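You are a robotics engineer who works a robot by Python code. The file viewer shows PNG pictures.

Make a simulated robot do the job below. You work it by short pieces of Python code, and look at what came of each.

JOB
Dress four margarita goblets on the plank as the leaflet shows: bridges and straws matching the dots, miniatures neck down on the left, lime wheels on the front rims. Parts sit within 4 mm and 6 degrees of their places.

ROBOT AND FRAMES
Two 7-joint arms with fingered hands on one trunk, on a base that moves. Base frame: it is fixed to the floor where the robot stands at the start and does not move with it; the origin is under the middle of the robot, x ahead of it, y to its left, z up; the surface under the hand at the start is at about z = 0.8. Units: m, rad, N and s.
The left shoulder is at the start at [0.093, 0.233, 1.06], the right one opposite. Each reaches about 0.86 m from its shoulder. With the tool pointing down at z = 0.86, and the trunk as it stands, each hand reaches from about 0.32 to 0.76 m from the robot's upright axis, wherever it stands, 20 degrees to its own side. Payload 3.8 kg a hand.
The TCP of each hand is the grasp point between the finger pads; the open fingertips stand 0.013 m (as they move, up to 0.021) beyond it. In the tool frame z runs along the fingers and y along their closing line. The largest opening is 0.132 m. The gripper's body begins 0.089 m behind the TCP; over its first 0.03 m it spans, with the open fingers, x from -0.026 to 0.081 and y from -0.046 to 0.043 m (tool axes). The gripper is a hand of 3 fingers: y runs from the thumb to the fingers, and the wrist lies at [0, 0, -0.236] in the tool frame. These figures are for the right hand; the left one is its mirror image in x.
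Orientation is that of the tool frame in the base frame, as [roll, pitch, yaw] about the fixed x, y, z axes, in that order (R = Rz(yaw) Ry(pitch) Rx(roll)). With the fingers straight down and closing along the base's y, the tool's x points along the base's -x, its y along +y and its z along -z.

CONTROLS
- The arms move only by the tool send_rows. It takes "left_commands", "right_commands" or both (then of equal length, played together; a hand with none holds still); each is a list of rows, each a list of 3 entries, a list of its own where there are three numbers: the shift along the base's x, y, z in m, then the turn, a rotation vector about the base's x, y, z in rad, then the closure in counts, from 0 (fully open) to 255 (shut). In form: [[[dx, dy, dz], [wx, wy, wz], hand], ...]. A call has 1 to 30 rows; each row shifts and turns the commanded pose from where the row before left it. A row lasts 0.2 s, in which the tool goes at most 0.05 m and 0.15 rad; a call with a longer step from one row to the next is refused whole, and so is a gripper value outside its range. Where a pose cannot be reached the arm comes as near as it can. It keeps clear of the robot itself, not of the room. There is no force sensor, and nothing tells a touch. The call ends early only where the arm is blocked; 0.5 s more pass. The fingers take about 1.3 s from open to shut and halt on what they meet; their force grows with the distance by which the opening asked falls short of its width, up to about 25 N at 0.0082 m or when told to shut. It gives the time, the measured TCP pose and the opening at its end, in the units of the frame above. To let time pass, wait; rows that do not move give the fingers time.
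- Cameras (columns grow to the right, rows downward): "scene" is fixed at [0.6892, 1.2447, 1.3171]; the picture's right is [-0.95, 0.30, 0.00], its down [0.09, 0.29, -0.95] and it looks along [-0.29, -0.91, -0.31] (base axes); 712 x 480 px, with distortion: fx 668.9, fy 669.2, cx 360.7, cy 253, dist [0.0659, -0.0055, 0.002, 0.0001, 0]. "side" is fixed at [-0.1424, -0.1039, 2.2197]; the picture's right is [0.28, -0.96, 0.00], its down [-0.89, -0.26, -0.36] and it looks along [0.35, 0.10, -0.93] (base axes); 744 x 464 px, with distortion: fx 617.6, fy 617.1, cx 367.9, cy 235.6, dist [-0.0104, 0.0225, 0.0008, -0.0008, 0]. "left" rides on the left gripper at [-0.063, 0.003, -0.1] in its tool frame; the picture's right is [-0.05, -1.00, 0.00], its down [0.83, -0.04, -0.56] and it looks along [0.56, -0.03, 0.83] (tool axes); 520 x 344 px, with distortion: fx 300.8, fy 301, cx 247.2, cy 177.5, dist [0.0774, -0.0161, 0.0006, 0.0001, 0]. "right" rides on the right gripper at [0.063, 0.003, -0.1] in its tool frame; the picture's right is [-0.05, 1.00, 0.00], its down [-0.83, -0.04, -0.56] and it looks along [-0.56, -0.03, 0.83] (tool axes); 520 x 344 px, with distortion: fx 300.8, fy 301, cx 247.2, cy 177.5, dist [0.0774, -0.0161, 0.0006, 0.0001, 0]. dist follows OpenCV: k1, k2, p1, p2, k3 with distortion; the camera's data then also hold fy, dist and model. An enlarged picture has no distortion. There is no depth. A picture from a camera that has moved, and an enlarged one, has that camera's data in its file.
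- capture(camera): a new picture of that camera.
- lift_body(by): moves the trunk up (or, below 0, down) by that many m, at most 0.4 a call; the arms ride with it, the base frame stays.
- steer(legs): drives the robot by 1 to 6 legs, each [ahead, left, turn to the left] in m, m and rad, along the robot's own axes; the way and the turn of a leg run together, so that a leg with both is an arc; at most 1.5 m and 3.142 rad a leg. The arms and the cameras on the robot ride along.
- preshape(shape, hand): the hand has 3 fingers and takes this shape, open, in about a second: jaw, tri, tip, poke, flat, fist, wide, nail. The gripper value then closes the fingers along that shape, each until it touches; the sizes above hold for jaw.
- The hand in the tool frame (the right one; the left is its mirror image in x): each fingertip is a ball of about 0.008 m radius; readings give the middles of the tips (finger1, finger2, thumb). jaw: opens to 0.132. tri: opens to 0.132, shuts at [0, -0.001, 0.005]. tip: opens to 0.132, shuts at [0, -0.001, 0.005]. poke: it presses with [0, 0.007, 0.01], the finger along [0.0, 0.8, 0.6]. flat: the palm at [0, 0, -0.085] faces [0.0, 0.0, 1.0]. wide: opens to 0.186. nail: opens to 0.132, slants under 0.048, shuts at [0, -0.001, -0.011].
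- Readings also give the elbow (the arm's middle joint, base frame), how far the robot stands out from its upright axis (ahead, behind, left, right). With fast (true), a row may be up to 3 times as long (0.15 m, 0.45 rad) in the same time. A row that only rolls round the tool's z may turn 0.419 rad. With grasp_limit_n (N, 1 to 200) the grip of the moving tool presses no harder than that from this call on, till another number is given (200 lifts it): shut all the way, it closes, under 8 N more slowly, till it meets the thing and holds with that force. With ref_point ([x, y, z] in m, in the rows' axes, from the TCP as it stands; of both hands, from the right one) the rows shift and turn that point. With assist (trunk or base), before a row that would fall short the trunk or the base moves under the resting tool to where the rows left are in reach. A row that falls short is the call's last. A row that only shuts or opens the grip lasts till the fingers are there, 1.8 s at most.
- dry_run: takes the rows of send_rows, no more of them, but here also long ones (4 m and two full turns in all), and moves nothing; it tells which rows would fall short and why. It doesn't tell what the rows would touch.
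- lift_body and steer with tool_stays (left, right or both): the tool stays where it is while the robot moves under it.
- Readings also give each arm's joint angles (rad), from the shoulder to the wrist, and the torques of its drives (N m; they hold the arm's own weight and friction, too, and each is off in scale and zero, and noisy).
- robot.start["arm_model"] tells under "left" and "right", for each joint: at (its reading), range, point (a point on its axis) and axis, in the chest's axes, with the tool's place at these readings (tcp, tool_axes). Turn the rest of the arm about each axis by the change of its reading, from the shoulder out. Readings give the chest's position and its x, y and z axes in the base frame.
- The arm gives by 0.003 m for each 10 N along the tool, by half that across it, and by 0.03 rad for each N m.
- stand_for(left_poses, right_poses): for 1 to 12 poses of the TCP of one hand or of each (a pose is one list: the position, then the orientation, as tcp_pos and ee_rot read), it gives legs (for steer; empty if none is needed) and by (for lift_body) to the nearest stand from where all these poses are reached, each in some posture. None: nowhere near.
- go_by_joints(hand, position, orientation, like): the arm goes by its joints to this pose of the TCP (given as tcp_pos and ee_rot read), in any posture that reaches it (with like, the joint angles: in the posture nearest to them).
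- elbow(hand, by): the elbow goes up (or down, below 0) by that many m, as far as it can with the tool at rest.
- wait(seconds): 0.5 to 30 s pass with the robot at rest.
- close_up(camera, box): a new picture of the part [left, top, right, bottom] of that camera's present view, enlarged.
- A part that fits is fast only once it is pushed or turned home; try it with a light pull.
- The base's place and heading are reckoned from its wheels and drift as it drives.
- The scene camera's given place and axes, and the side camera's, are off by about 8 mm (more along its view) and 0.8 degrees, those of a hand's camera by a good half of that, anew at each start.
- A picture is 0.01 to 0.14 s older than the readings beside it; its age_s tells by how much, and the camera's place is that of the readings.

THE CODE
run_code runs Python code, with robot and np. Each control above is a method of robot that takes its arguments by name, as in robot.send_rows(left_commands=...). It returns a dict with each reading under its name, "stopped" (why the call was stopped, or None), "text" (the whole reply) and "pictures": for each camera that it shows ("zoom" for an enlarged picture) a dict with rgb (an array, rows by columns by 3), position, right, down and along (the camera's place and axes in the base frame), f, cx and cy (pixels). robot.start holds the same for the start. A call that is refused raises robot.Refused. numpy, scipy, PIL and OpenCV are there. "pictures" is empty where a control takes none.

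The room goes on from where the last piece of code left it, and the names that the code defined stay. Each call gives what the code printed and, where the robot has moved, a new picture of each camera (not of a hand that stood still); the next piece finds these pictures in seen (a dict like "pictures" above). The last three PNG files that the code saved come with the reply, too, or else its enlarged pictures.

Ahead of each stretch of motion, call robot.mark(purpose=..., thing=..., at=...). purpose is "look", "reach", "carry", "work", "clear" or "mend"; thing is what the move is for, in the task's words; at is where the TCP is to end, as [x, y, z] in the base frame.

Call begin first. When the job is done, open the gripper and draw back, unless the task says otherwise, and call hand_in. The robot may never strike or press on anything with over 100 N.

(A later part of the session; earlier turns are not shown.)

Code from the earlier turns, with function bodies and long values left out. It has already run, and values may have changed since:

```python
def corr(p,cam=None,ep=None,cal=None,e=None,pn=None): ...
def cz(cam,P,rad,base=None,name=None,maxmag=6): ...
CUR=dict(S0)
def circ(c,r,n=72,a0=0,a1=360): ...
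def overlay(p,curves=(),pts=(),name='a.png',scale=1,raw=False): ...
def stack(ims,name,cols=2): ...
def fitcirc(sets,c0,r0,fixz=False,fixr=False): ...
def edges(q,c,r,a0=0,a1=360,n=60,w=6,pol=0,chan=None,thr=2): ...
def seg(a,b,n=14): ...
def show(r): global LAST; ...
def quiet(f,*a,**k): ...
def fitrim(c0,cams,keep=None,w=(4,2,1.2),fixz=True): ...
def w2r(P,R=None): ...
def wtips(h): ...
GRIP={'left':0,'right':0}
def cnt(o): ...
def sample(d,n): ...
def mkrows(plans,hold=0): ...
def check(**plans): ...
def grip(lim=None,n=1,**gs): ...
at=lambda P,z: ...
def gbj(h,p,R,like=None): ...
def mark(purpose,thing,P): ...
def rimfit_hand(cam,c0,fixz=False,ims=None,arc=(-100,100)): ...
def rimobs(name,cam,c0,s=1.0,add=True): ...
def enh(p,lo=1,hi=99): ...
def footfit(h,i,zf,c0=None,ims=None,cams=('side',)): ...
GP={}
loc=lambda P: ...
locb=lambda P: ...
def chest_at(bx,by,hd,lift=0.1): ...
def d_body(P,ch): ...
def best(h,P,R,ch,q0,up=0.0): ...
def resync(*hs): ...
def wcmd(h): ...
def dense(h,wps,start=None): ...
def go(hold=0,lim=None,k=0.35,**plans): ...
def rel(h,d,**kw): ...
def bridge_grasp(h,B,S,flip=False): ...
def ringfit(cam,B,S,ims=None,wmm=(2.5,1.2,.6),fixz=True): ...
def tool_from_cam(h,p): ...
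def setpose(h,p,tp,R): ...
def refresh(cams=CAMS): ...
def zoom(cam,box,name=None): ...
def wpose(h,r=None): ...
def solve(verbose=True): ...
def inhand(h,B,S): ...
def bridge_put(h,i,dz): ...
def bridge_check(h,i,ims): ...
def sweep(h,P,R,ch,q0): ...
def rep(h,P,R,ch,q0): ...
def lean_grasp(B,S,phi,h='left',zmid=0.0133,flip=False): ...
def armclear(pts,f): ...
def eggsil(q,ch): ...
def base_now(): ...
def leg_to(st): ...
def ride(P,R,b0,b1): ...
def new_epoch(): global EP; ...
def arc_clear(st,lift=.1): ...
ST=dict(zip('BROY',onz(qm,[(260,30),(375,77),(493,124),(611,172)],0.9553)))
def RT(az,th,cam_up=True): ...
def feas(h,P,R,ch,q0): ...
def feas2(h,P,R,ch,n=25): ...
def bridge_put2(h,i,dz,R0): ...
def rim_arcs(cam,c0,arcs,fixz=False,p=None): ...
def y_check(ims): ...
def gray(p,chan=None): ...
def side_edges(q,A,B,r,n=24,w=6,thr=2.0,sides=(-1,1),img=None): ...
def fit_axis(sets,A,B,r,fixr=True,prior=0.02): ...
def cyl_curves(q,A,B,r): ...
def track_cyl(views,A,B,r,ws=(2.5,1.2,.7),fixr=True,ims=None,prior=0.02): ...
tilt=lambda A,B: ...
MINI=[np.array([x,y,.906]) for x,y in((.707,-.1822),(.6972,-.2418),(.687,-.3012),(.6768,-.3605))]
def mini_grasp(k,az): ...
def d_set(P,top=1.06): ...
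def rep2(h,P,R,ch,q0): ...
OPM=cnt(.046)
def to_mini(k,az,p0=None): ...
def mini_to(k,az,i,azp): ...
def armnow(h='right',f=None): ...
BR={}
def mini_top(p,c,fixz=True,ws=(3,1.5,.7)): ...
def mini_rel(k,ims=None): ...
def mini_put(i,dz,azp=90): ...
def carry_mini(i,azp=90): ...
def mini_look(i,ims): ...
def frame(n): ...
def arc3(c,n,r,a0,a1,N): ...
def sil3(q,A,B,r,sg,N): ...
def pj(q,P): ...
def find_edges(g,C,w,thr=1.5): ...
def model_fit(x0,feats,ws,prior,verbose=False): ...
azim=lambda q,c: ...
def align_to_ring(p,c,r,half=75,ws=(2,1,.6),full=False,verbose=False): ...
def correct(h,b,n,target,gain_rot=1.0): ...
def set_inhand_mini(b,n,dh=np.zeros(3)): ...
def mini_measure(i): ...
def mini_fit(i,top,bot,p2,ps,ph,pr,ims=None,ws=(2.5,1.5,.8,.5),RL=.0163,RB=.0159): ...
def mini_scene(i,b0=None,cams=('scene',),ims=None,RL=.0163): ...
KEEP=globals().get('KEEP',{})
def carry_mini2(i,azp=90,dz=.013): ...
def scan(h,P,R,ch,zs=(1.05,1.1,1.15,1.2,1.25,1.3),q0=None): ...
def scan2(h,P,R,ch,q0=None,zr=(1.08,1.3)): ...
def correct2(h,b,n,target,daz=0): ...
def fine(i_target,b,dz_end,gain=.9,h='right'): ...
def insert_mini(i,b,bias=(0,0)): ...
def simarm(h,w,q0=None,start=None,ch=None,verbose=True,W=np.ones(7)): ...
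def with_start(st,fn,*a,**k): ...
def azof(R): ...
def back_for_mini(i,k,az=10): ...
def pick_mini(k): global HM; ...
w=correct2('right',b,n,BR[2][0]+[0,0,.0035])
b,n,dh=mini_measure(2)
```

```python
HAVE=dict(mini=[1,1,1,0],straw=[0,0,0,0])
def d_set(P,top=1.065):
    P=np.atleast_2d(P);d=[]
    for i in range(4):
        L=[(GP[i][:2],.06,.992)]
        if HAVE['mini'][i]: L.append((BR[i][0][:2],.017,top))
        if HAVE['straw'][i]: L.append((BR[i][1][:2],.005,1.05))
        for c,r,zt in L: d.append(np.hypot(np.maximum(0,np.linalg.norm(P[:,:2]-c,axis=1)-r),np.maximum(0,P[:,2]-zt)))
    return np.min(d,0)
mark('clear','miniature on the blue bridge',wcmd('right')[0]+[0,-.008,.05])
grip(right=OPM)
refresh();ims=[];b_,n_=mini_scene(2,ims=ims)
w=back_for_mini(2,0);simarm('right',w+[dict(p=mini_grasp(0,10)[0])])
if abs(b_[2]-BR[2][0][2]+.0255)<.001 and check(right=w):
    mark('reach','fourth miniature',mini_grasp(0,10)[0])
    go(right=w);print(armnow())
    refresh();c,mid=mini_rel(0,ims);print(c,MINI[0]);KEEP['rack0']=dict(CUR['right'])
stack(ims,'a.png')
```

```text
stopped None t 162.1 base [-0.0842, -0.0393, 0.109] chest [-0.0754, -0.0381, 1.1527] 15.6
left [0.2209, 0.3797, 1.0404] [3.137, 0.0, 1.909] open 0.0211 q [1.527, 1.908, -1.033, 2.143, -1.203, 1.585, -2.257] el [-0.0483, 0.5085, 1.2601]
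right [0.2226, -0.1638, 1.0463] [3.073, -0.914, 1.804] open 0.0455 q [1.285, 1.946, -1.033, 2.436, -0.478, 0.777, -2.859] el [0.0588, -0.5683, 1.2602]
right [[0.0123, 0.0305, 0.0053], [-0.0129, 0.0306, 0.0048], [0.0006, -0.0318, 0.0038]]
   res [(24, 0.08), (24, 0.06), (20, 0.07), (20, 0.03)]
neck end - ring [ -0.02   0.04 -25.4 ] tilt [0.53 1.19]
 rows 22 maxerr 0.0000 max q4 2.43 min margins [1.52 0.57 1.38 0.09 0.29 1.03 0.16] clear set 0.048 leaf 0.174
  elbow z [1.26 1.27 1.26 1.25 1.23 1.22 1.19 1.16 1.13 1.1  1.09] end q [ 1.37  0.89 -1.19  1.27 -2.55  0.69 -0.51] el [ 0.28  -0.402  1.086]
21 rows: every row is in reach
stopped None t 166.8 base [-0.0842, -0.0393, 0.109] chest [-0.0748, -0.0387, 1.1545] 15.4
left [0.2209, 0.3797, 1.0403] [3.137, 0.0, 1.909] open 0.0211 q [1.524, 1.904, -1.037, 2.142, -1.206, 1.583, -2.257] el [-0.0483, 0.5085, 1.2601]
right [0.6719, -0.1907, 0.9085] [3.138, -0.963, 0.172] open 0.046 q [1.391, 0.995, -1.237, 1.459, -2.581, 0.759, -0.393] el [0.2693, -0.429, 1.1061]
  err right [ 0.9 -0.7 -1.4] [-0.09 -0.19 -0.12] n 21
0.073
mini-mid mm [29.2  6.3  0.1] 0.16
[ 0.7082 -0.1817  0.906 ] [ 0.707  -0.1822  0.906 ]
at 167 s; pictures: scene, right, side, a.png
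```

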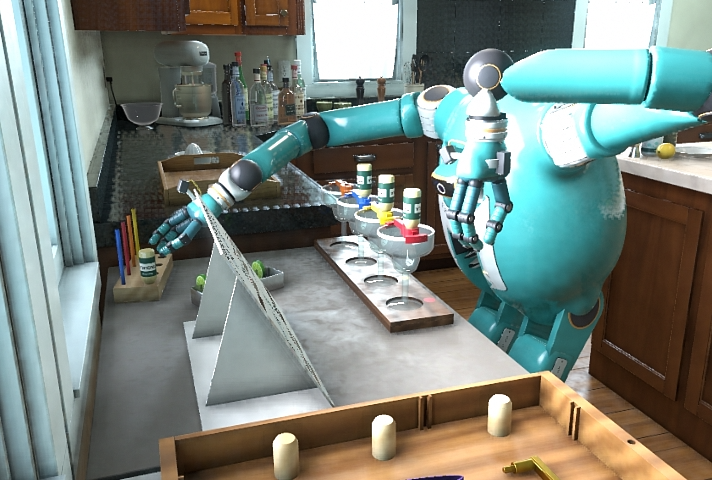

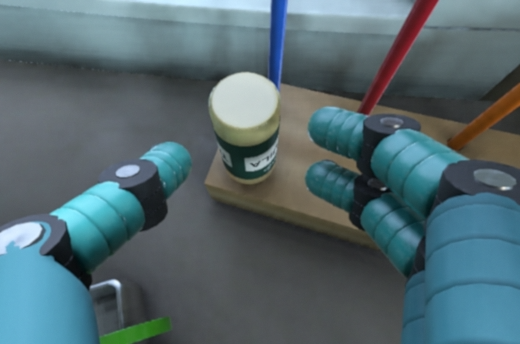

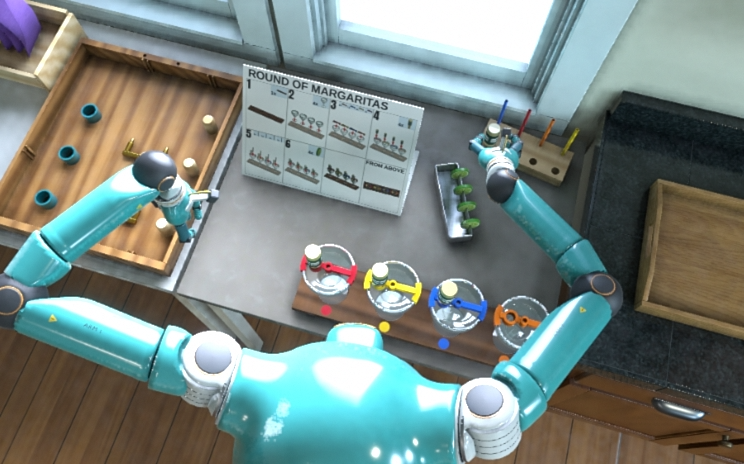

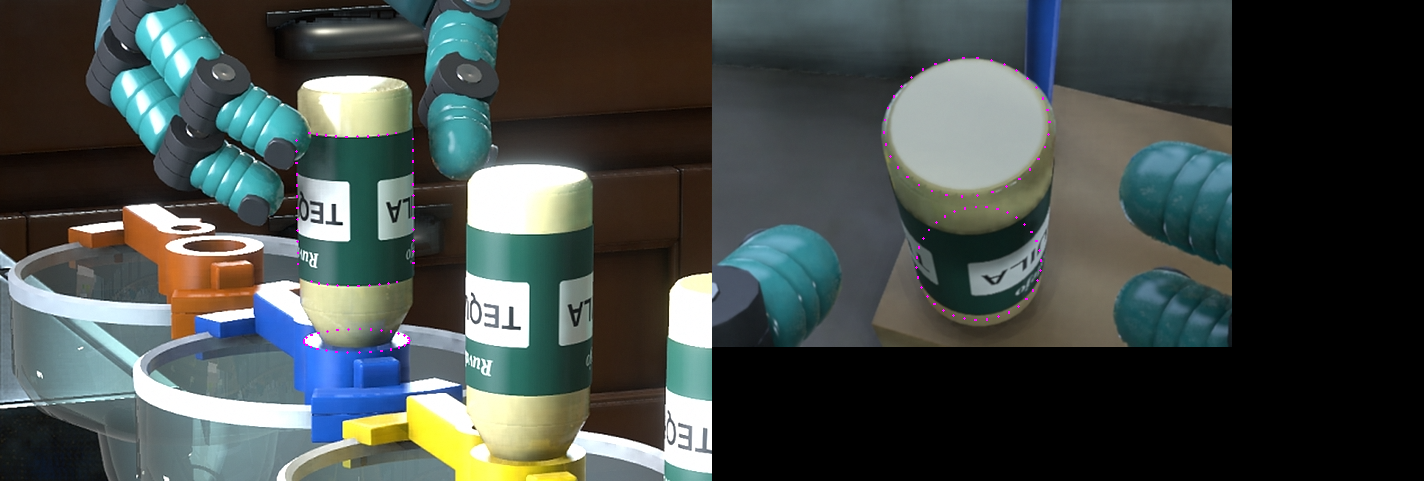

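```python
MINI[0]=(c+MINI[0])/2+[-.001,.0008,0]
if pick_mini(0):
    for az in(80,84,88,92):
        w=carry_mini2(3,az)+[dict(p=mini_put(3,-.026,az)[0])];print(az);simarm('right',w);check(right=w)
```

```text
stopped None t 167.9 base [-0.0842, -0.0393, 0.109] chest [-0.0748, -0.0386, 1.1544] 15.4
left [0.2209, 0.3798, 1.0404] [3.137, 0.0, 1.909] open 0.0211 q [1.524, 1.904, -1.037, 2.142, -1.206, 1.583, -2.257] el [-0.0483, 0.5085, 1.2601]
right [0.6998, -0.1834, 0.8905] [3.138, -0.961, 0.173] open 0.046 q [1.405, 0.897, -1.253, 1.271, -2.553, 0.675, -0.456] el [0.2838, -0.3988, 1.097]
  err right [-0.3  1.5  0.6] [-0.11 -0.08 -0.06] n 4
mini-mid mm [ 1.2  0.3 18.2] 0.14
stopped None t 169.2 base [-0.0842, -0.0393, 0.109] chest [-0.0748, -0.0386, 1.1544] 15.4
left [0.2209, 0.3798, 1.0403] [3.137, 0.0, 1.909] open 0.0211 q [1.524, 1.904, -1.037, 2.142, -1.204, 1.583, -2.257] el [-0.0483, 0.5085, 1.2601]
right [0.6997, -0.1837, 0.8908] [3.14, -0.961, 0.173] open 0.0279 q [1.405, 0.899, -1.253, 1.272, -2.555, 0.675, -0.454] el [0.2838, -0.3988, 1.097]
right [[0.0118, 0.022, 0.0043], [-0.0127, 0.0218, 0.0052], [-0.0001, -0.022, 0.0041]]
mini-mid mm [ 0.9 -0.7 17.9] 0.11
{'top': array([ 0.0152,  0.0009, -0.0046]), 'n': array([ 0.8204,  0.001 , -0.5719])} {'top': array([ 0.0138,  0.0012, -0.0074]), 'n': array([ 0.8081,  0.0217, -0.5886])}
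80
 rows 23 maxerr 0.0000 max q4 2.35 min margins [1.06 0.1  0.74 0.16 0.33 0.89 0.02] clear set 0.064 leaf 0.175
  elbow z [1.1  1.12 1.14 1.17 1.2  1.24 1.27 1.27 1.25 1.24 1.24 1.23] end q [ 1.91  2.45 -1.83  2.34 -0.5   1.03 -2.98] el [-0.1   -0.569  1.235]
23 rows: every row is in reach
84
 rows 23 maxerr 0.0000 max q4 2.30 min margins [0.96 0.15 0.67 0.21 0.33 0.85 0.02] clear set 0.064 leaf 0.175
  elbow z [1.1  1.12 1.14 1.17 1.21 1.24 1.27 1.27 1.26 1.25 1.24 1.22] end q [ 2.01  2.42 -1.89  2.3  -0.53  1.1  -2.98] el [-0.087 -0.575  1.223]
23 rows: every row is in reach
88
 rows 23 maxerr 0.0000 max q4 2.26 min margins [0.84 0.18 0.59 0.26 0.33 0.8  0.02] clear set 0.064 leaf 0.175
  elbow z [1.1  1.12 1.14 1.17 1.21 1.24 1.27 1.27 1.27 1.25 1.23 1.21] end q [ 2.12  2.39 -1.97  2.26 -0.56  1.17 -2.98] el [-0.074 -0.58   1.211]
23 rows: every row is in reach
92
 rows 23 maxerr 0.0000 max q4 2.22 min margins [0.71 0.2  0.5  0.3  0.33 0.73 0.02] clear set 0.064 leaf 0.175
  elbow z [1.1  1.12 1.14 1.17 1.21 1.24 1.27 1.27 1.27 1.24 1.22 1.2 ] end q [ 2.25  2.36 -2.06  2.22 -0.58  1.25 -2.98] el [-0.06  -0.584  1.199]
23 rows: every row is in reach
at 169 s; pictures: scene, right, side, a.png
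```

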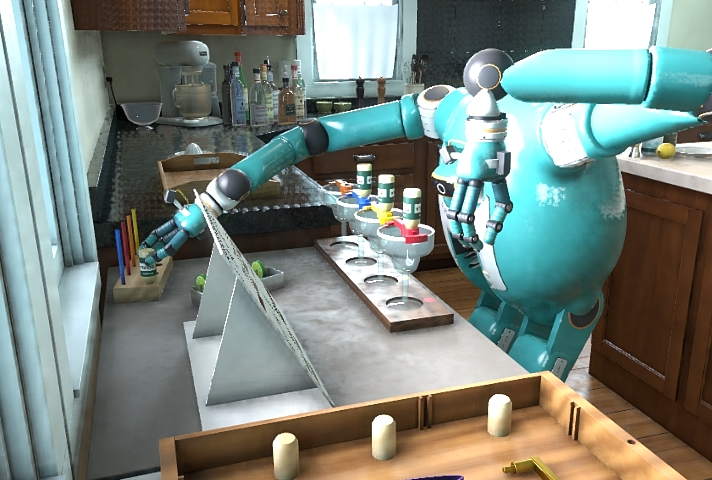

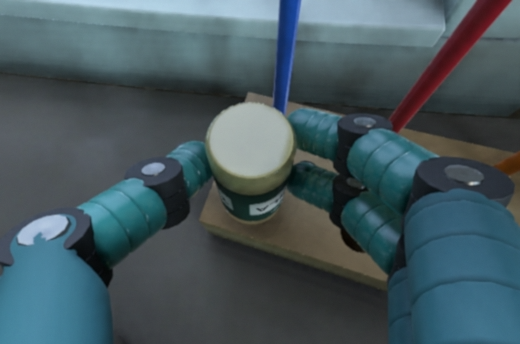

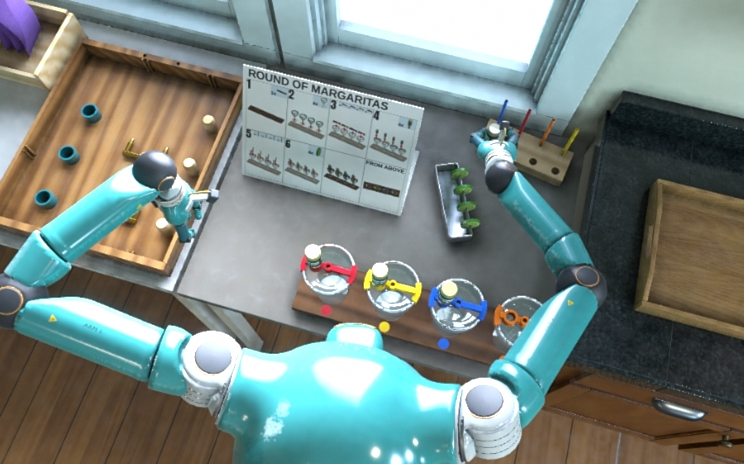

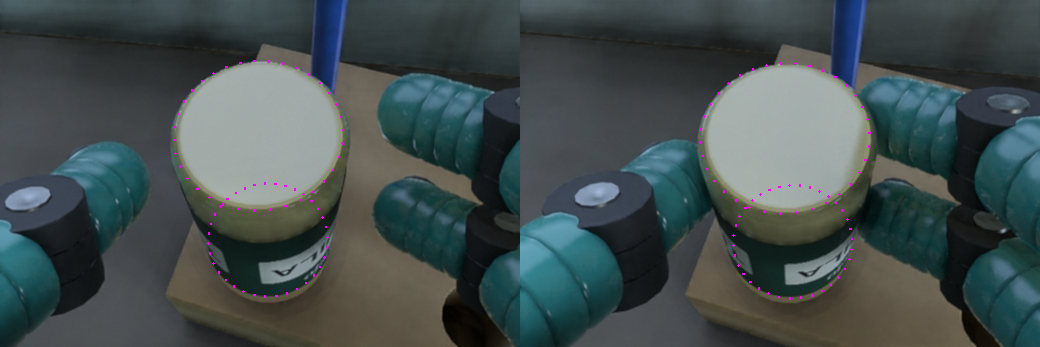

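```python
mark('carry','fourth miniature to the orange bridge',mini_put(3,-.026,88)[0])
go(right=carry_mini2(3,88));print(armnow())
b,n,dh=mini_measure(3);set_inhand_mini(b,n,dh);b,n,dh=mini_measure(3);set_inhand_mini(b,n,dh)
```

```text
stopped None t 173.9 base [-0.0842, -0.0393, 0.109] chest [-0.0768, -0.0383, 1.1552] 15.2
left [0.221, 0.3797, 1.0396] [3.139, 0.0, 1.909] open 0.0211 q [1.52, 1.901, -1.04, 2.142, -1.208, 1.581, -2.257] el [-0.0486, 0.5104, 1.2612]
right [0.222, -0.3067, 1.087] [3.12, -0.951, 1.55] open 0.0274 q [1.866, 2.368, -1.665, 2.243, -0.396, 1.19, -3.009] el [-0.0776, -0.5669, 1.2457]
  err right [ 0.1  0.1 -0.3] [-0.03 -0.07 -0.01] n 21
0.204
ring seen by hand cam off by [0.2 0.7]
   res [(16, 0.15), (16, 0.07), (16, 0.16), (16, 0.08), (20, 0.1), (29, 0.04), (20, 0.05), (14, 0.13), (24, 0.06)]
neck-ring mm [-0.47 -2.73 13.56] tilt deg [ 0.42 -0.09]
ring seen by hand cam off by [0.2 0.7]
   res [(16, 0.15), (16, 0.07), (16, 0.16), (16, 0.08), (20, 0.06), (30, 0.03), (20, 0.05), (14, 0.17), (24, 0.05)]
neck-ring mm [-0.48 -2.73 13.59] tilt deg [ 0.42 -0.09]
at 174 s; pictures: scene, right, side, a.png
```

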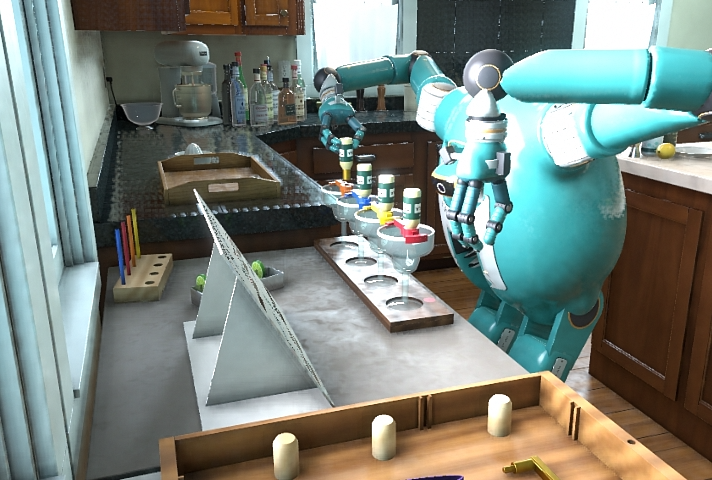

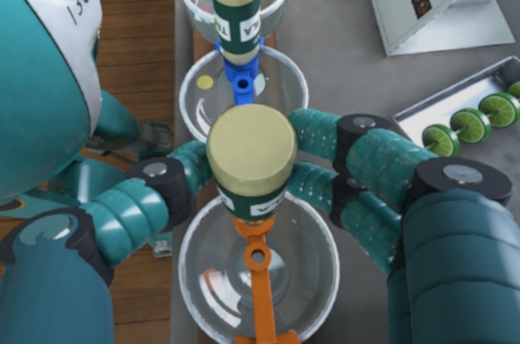

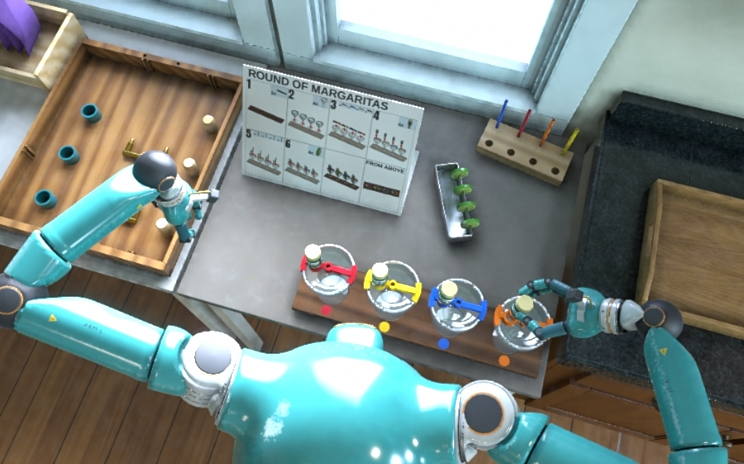

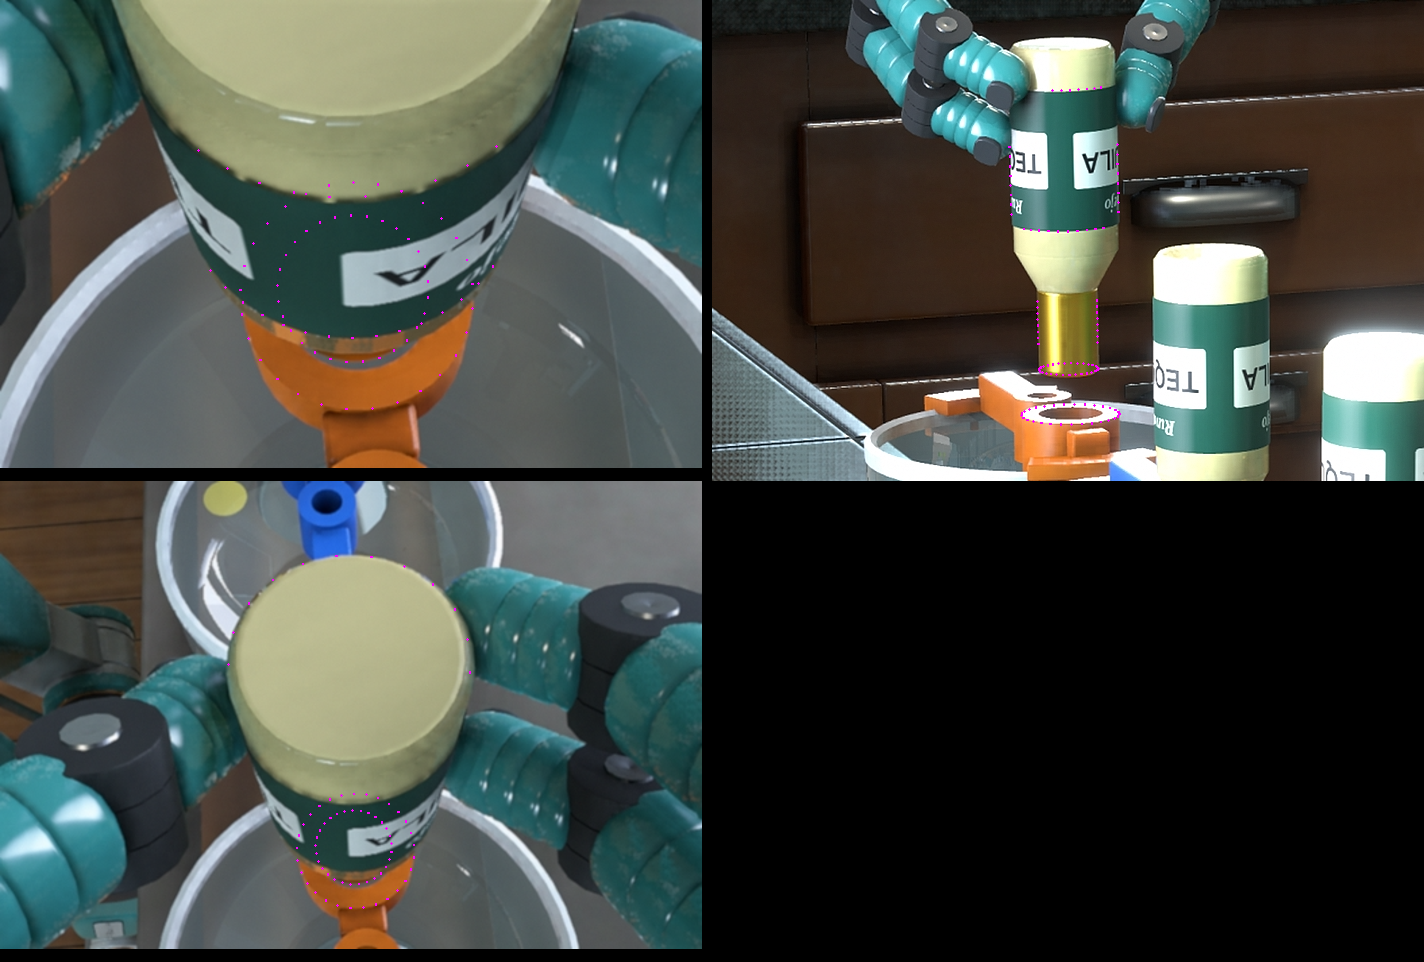

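```python
KEEP['limes3']=dict(CUR['right']);KEEP['limes3z']=cz('right',np.array([.534,-.157,.84]),.10)
def settle(h,b,n,target,daz=0,v=.006):
    w=correct2(h,b,n,target,daz);dz=b[2]-target[2]
    return [dict(p=w['p']+[0,0,dz*.55],R=w['R'],v=v,b=0),dict(p=w['p'],v=v)]
w=settle('right',b,n,BR[3][0]+[0,0,.0015])
go(k=0,right=w)
b,n,dh=mini_measure(3);set_inhand_mini(b,n,dh)
```

```text
stopped None t 175.0 base [-0.0842, -0.0393, 0.109] chest [-0.0753, -0.0391, 1.1539] 15.4
left [0.2211, 0.3798, 1.0401] [3.139, 0.0, 1.909] open 0.0211 q [1.524, 1.904, -1.037, 2.142, -1.206, 1.583, -2.257] el [-0.0501, 0.5083, 1.2615]
right [0.2206, -0.3047, 1.0756] [3.103, -0.944, 1.564] open 0.0274 q [1.922, 2.372, -1.731, 2.264, -0.442, 1.168, -3.004] el [-0.0744, -0.5739, 1.2422]
  err right [-1.2 -0.8  0.5] [-0.34 -0.18  0.  ] n 3
ring seen by hand cam off by [0.1 0.4]
   res [(16, 0.12), (16, 0.09), (16, 0.15), (16, 0.06), (20, 0.09), (29, 0.03), (20, 0.04), (14, 0.13), (24, 0.06)]
neck-ring mm [-0.22 -0.48  1.26] tilt deg [-0.13  0.4 ]
at 175 s; pictures: scene, right, side, a.png
```

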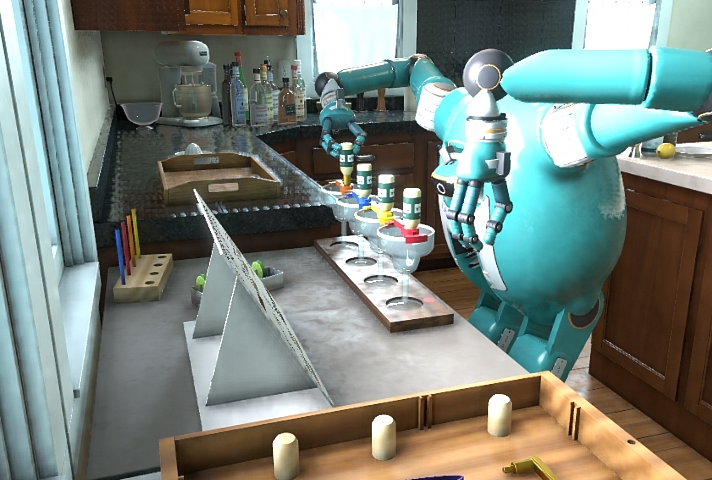

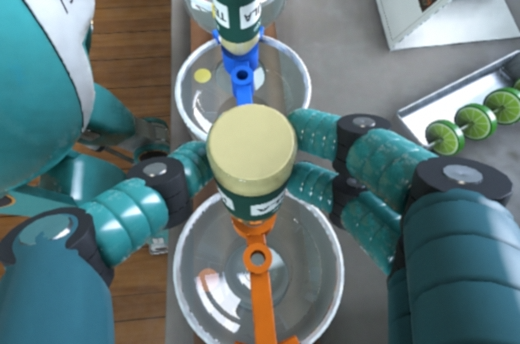

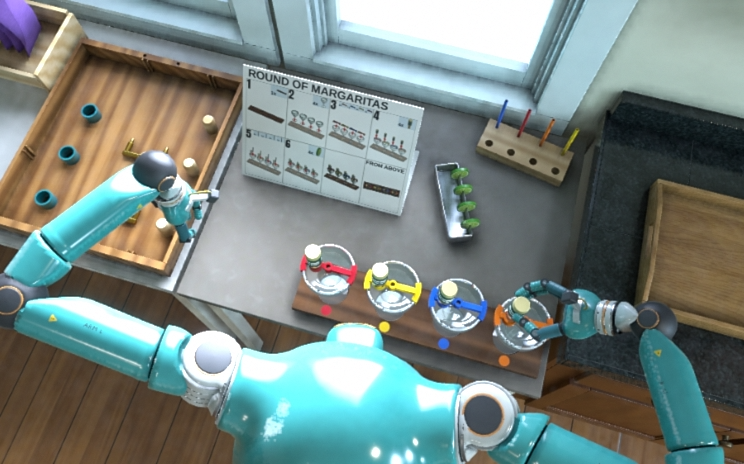

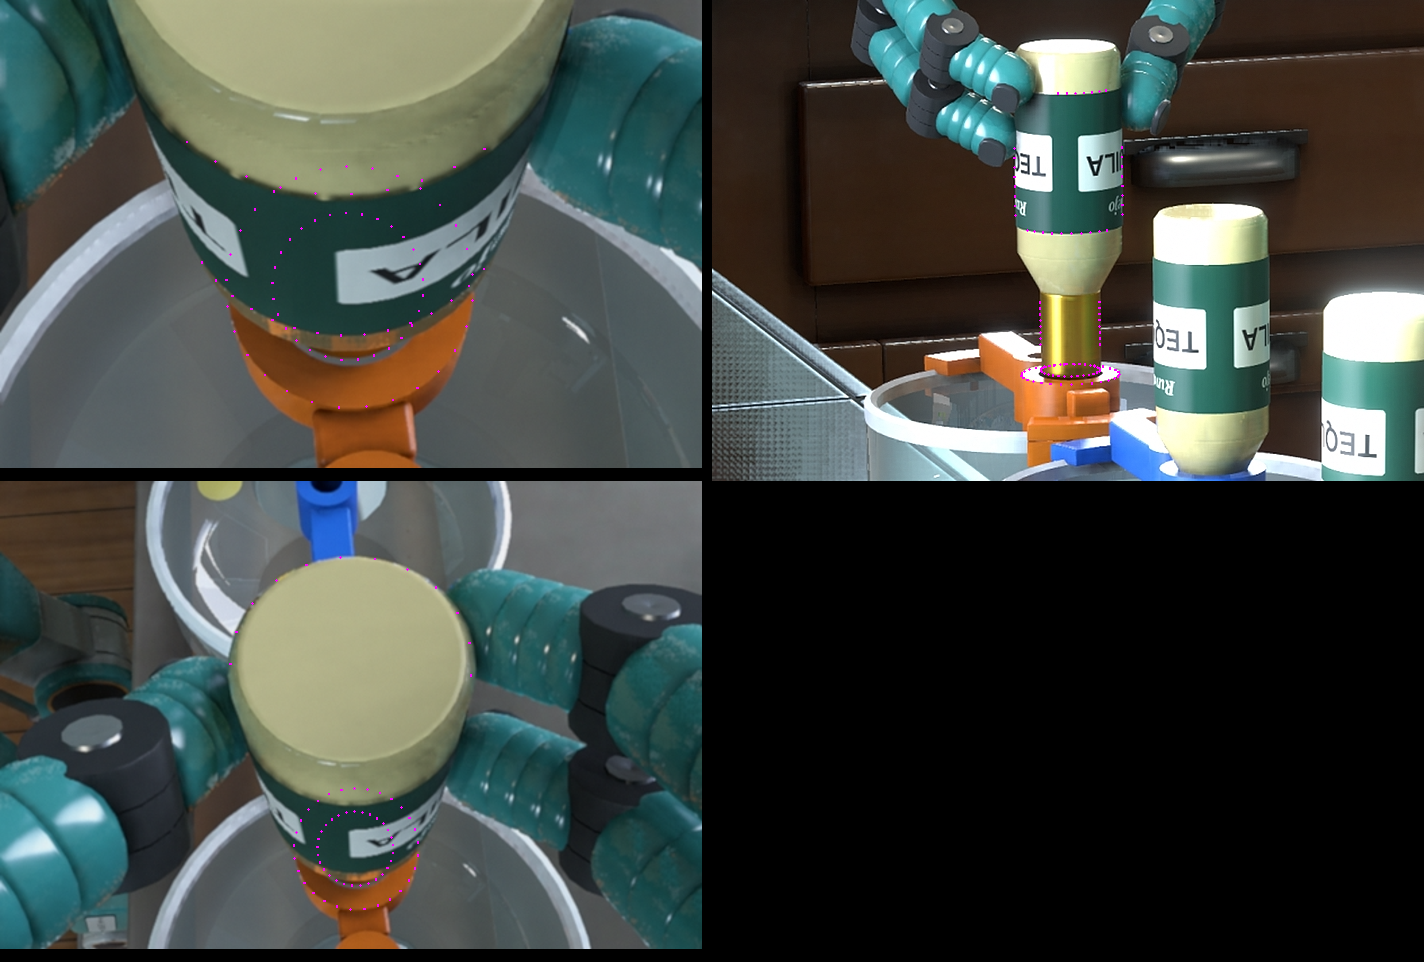

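```python
insert_mini(3,BR[3][0]+(b-BR[3][0])*[.5,.5,1],bias=(0,-.0014))
```

```text
stopped None t 175.8 base [-0.0842, -0.0393, 0.109] chest [-0.0761, -0.0393, 1.1556] 15.2
left [0.2209, 0.3796, 1.0406] [3.137, 0.0, 1.909] open 0.0211 q [1.522, 1.902, -1.038, 2.142, -1.208, 1.581, -2.257] el [-0.0475, 0.5103, 1.2606]
right [0.2221, -0.3037, 1.0701] [3.101, -0.944, 1.566] open 0.0274 q [1.953, 2.37, -1.778, 2.265, -0.464, 1.161, -3.004] el [-0.076, -0.5756, 1.2354]
  err right [0.2 0.  0.8] [-0.34 -0.25  0.03] n 2
ring seen by hand cam off by [0.4 0.7]
   res [(16, 0.14), (16, 0.07), (16, 0.09), (16, 0.08), (20, 0.06), (30, 0.03), (20, 0.05), (14, 0.16), (24, 0.09)]
neck-ring mm [-0.17 -0.55 -3.5 ] tilt deg [-0.08  0.41]
stopped None t 177.0 base [-0.0842, -0.0393, 0.109] chest [-0.0753, -0.0383, 1.1535] 15.5
left [0.2209, 0.3799, 1.0404] [3.137, 0.0, 1.909] open 0.0211 q [1.525, 1.906, -1.035, 2.143, -1.204, 1.585, -2.257] el [-0.0502, 0.5085, 1.2616]
right [0.2213, -0.306, 1.047] [3.101, -0.944, 1.566] open 0.0274 q [2.068, 2.384, -1.927, 2.267, -0.539, 1.154, -3.005] el [-0.0757, -0.5755, 1.2193]
  err right [-0.7 -1.2  0.6] [-0.34 -0.25  0.03] n 4
   res [(24, 0.1), (24, 0.07), (20, 0.06), (20, 0.07)]
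neck end - ring [ -0.49  -2.68 -25.6 ] tilt [0.21 1.48]
0.184
at 177 s; pictures: scene, right, side, a.png, b.png
```

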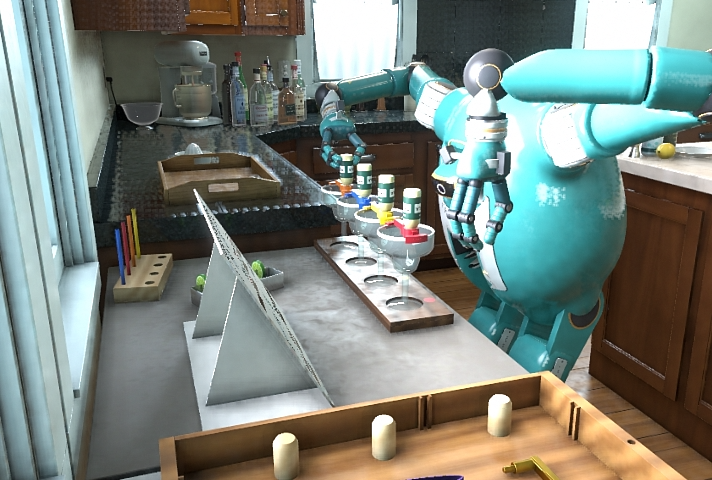

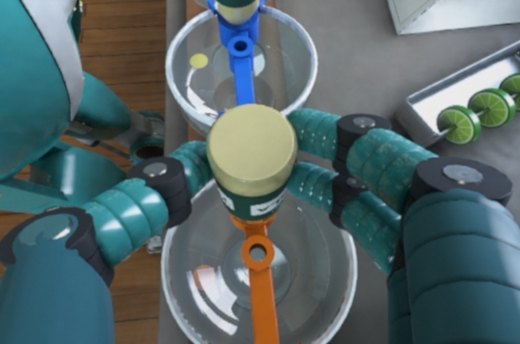

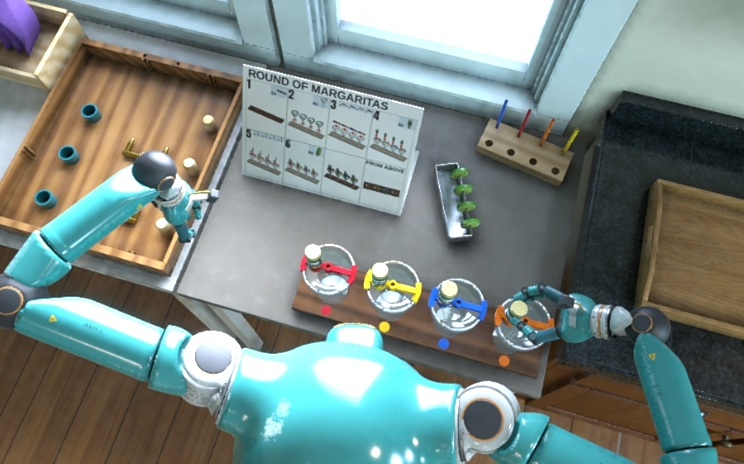

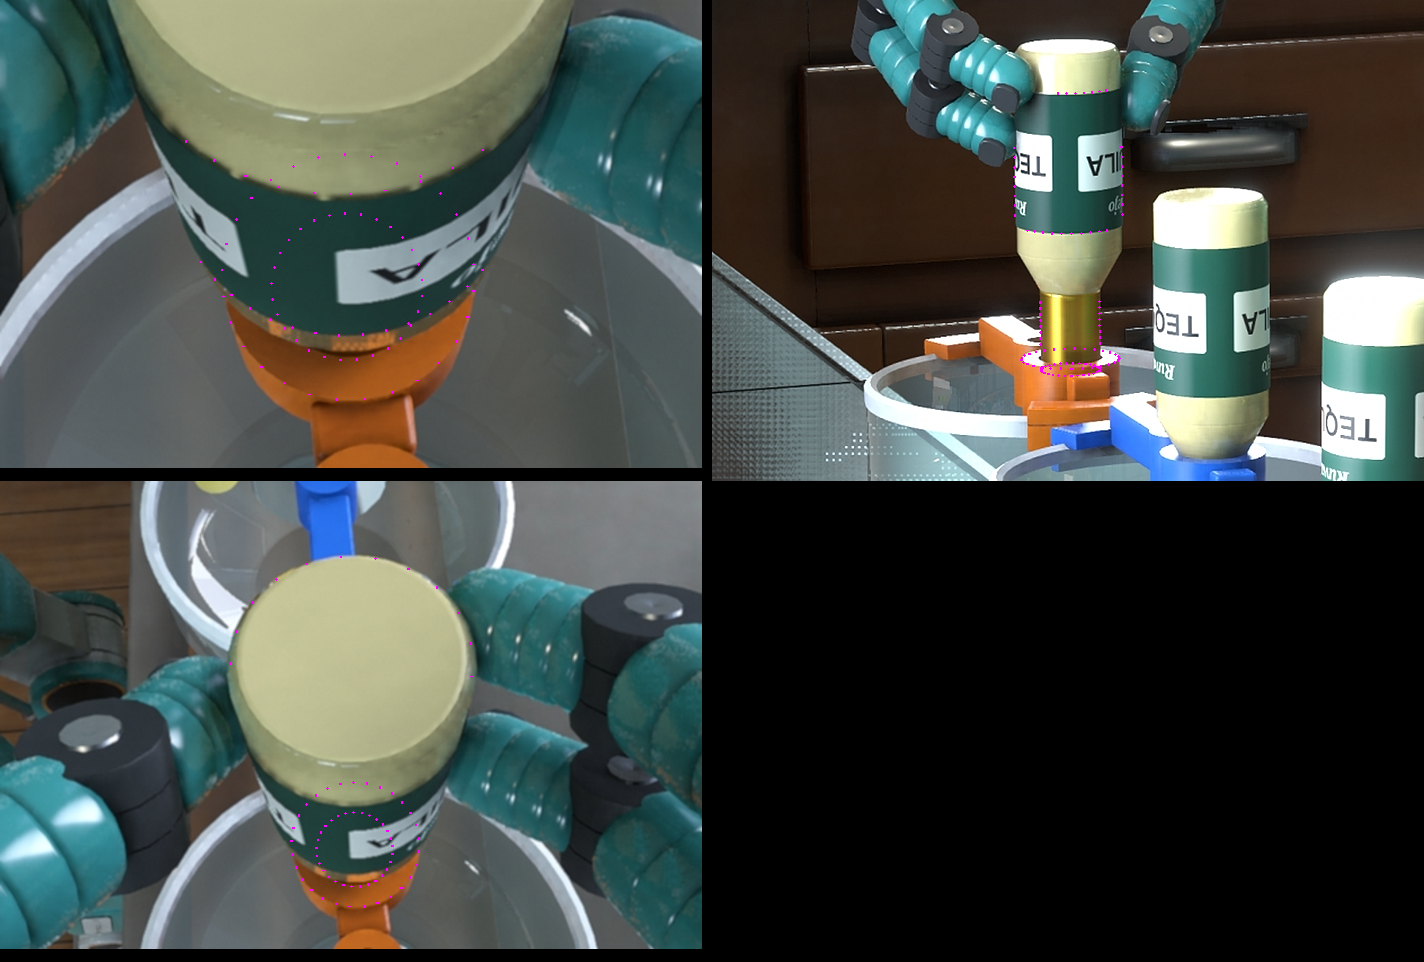

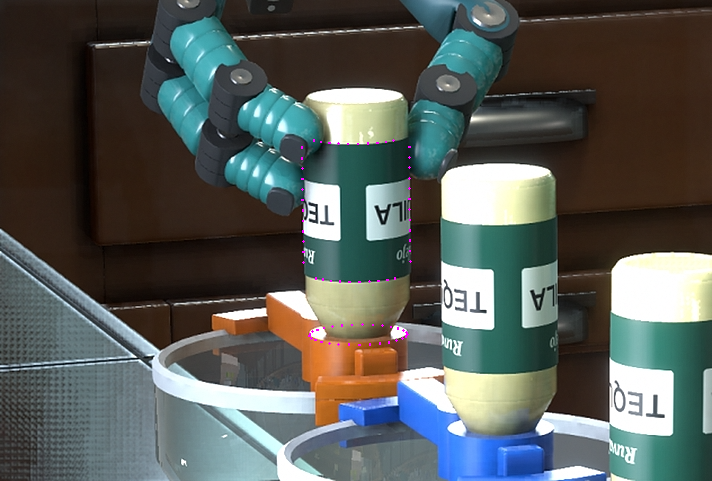

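```python
HAVE['mini'][3]=1
p0,R0=wcmd('right')
mark('clear','miniature on the orange bridge',p0+[.02,-.01,.07])
grip(right=OPM)
refresh();KEEP['limes4']=dict(CUR['right']);KEEP['limes4z']=cz('right',np.array([.52,-.163,.84]),.08)
ims=[];b_,n_=mini_scene(3,ims=ims)
w=[dict(p=p0+[0,-.008,.045],v=.025,b=.015),dict(p=p0+[.06,-.008,.075],R=RT(75,50))]
simarm('right',w)
if check(right=w):
    go(right=w)
    r=robot.preshape(shape='tip',hand='right');show(r);print(r['right_fingertips']);GRIP['right']=0;resync('right')
refresh()
ims.append(overlay(cz('scene',wpose('right')[0]+[0,0,.03],.12),[],name=None));stack(ims,'a.png')
```

```text
stopped None t 178.1 base [-0.0842, -0.0393, 0.109] chest [-0.0754, -0.0384, 1.1535] 15.5
left [0.2209, 0.3797, 1.0404] [3.137, 0.0, 1.909] open 0.0211 q [1.525, 1.906, -1.035, 2.143, -1.204, 1.583, -2.257] el [-0.0502, 0.5085, 1.2616]
right [0.2212, -0.3059, 1.0469] [3.104, -0.942, 1.563] open 0.046 q [2.066, 2.382, -1.927, 2.267, -0.539, 1.152, -3.005] el [-0.0757, -0.5755, 1.2193]
right [[0.012, 0.0308, 0.0046], [-0.0116, 0.0311, 0.0044], [0.0, -0.0321, 0.0043]]
   res [(24, 0.07), (24, 0.01), (20, 0.07), (20, 0.06)]
neck end - ring [  0.04  -0.29 -24.93] tilt [0.44 1.89]
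 rows 7 maxerr 0.0000 max q4 2.26 min margins [0.82 0.17 0.62 0.25 2.27 0.75 0.03] clear set 0.183 leaf 0.585
  elbow z [1.21 1.21 1.22 1.23] end q [ 2.13  2.29 -1.68  2.17 -0.59  1.16 -2.57] el [-0.046 -0.582  1.229]
7 rows: every row is in reach
stopped None t 179.8 base [-0.0842, -0.0393, 0.109] chest [-0.0753, -0.0384, 1.1535] 15.5
left [0.2209, 0.3798, 1.0403] [3.137, 0.0, 1.909] open 0.0211 q [1.525, 1.906, -1.035, 2.143, -1.204, 1.585, -2.257] el [-0.0502, 0.5085, 1.2616]
right [0.2815, -0.314, 1.1214] [3.138, -0.865, 1.308] open 0.0463 q [2.044, 2.288, -1.614, 2.171, -0.564, 1.141, -2.594] el [-0.049, -0.5777, 1.2357]
  err right [-0.4 -1.  -0. ] [-0.46 -0.02 -0.02] n 7
stopped None t 180.7 base [-0.0842, -0.0393, 0.109] chest [-0.0754, -0.0384, 1.1535] 15.5
left [0.2209, 0.3798, 1.0404] [3.137, 0.0, 1.909] open 0.0211 q [1.525, 1.906, -1.035, 2.143, -1.204, 1.583, -2.257] el [-0.0502, 0.5085, 1.2616]
right [0.2813, -0.314, 1.1213] [3.138, -0.867, 1.31] open 0.1269 q [2.044, 2.29, -1.616, 2.171, -0.564, 1.141, -2.595] el [-0.047, -0.5812, 1.2396]
[[0.0126, 0.0732, 0.0058], [-0.0112, 0.0724, 0.0063], [0.0007, -0.0731, 0.0044]]
at 181 s; pictures: scene, right, side, a.png
```

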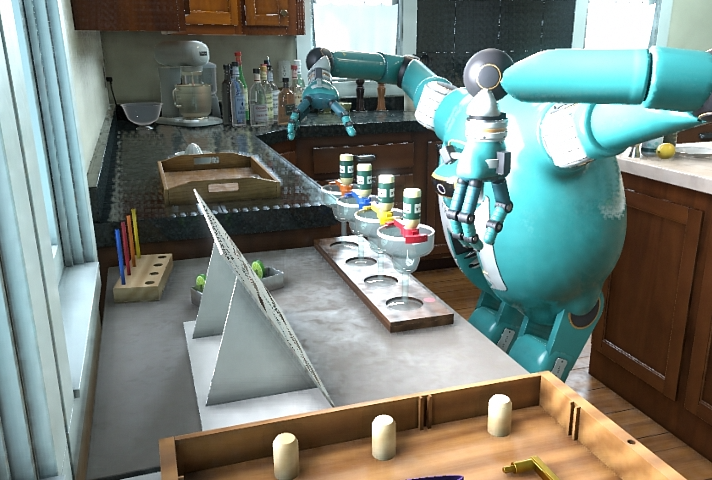

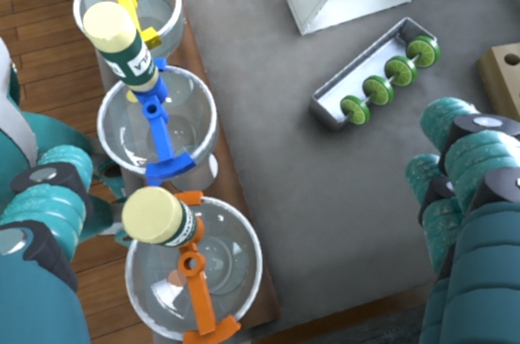

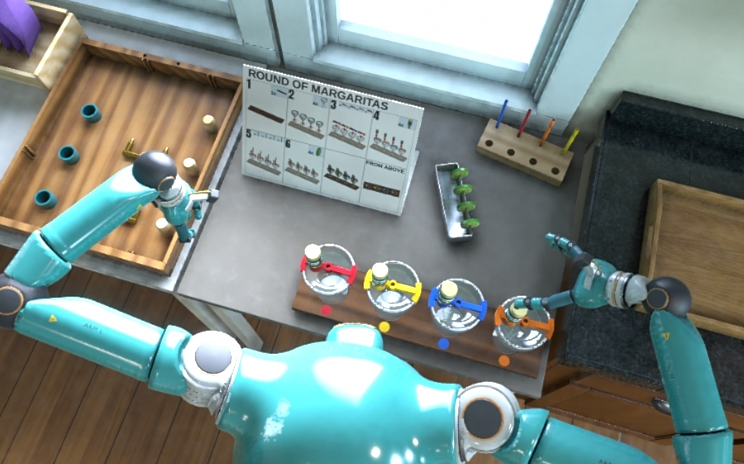

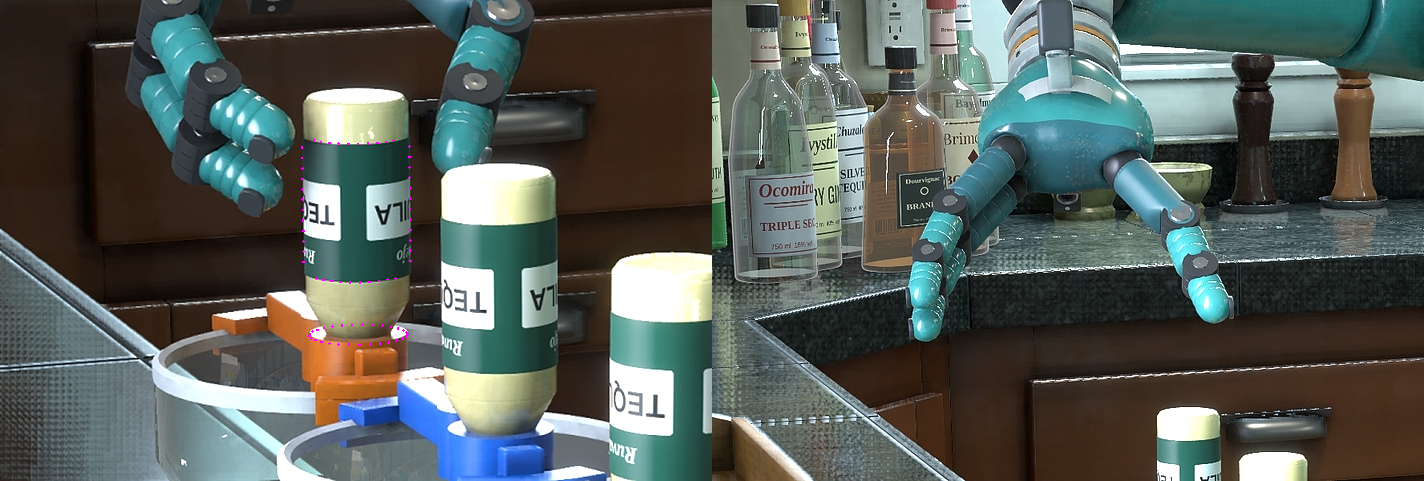

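```python
KEEP['limes5']=dict(CUR['right']);KEEP['limes5z']=cz('right',np.array([.534,-.157,.84]),.09)
def small_ring(cam,S,ims=None,wmm=(2.5,1.2,.6),r=.0047):
    p=cz(cam,S,0.02);q=corr(p);c=np.array(S,float);ppm=q['f']/((c-q['position'])@q['along'])/1000
    for w in wmm:
        ee=edges(q,c,r,w=max(2.5,w*ppm),pol=1,thr=0.8);c,_,e=fitcirc([(q,ee)],c,r,True,True)
    if ims is not None: ims.append(overlay(p,[circ(c,r,24)],name=None))
    return c,e
ims=[]
for i in range(4):
    c,e=small_ring('side',BR[i][1],ims);print(i,c,round(e,2),((c-BR[i][1])*1000).round(1))
stack(ims,'a.png',cols=2)
ims=[]
ims.append(overlay(cz('side',np.array([.742,-.28,.9]),.12),[seg(at(ST[k],.8345),at(ST[k],.9553),8) for k in ST],name=None))
ims.append(overlay(cz('scene',np.array([.742,-.28,.9]),.09),[seg(at(ST[k],.8345),at(ST[k],.9553),8) for k in ST],name=None))
ims.append(overlay(KEEP['limes5z'],[],name=None));ims.append(overlay(KEEP['limes4z'],[],name=None))
stack(ims,'b.png',cols=2);print(ST)
```

```text
0 [0.2267 0.089  0.9903] 0.04 [ 0.3 -0.1  0. ]
1 [ 0.2265 -0.0516  0.9903] 0.04 [-0.5  0.2  0. ]
2 [ 0.2269 -0.1918  0.9903] 0.02 [0.2 0.1 0. ]
3 [ 0.227  -0.3317  0.9903] 0.02 [-0.4 -1.5  0. ]
{'B': array([ 0.7578, -0.192 ,  0.9553]), 'R': array([ 0.7471, -0.2509,  0.9553]), 'O': array([ 0.7369, -0.3104,  0.9553]), 'Y': array([ 0.7263, -0.3692,  0.9553])}
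at 181 s; pictures: a.png, b.png
```

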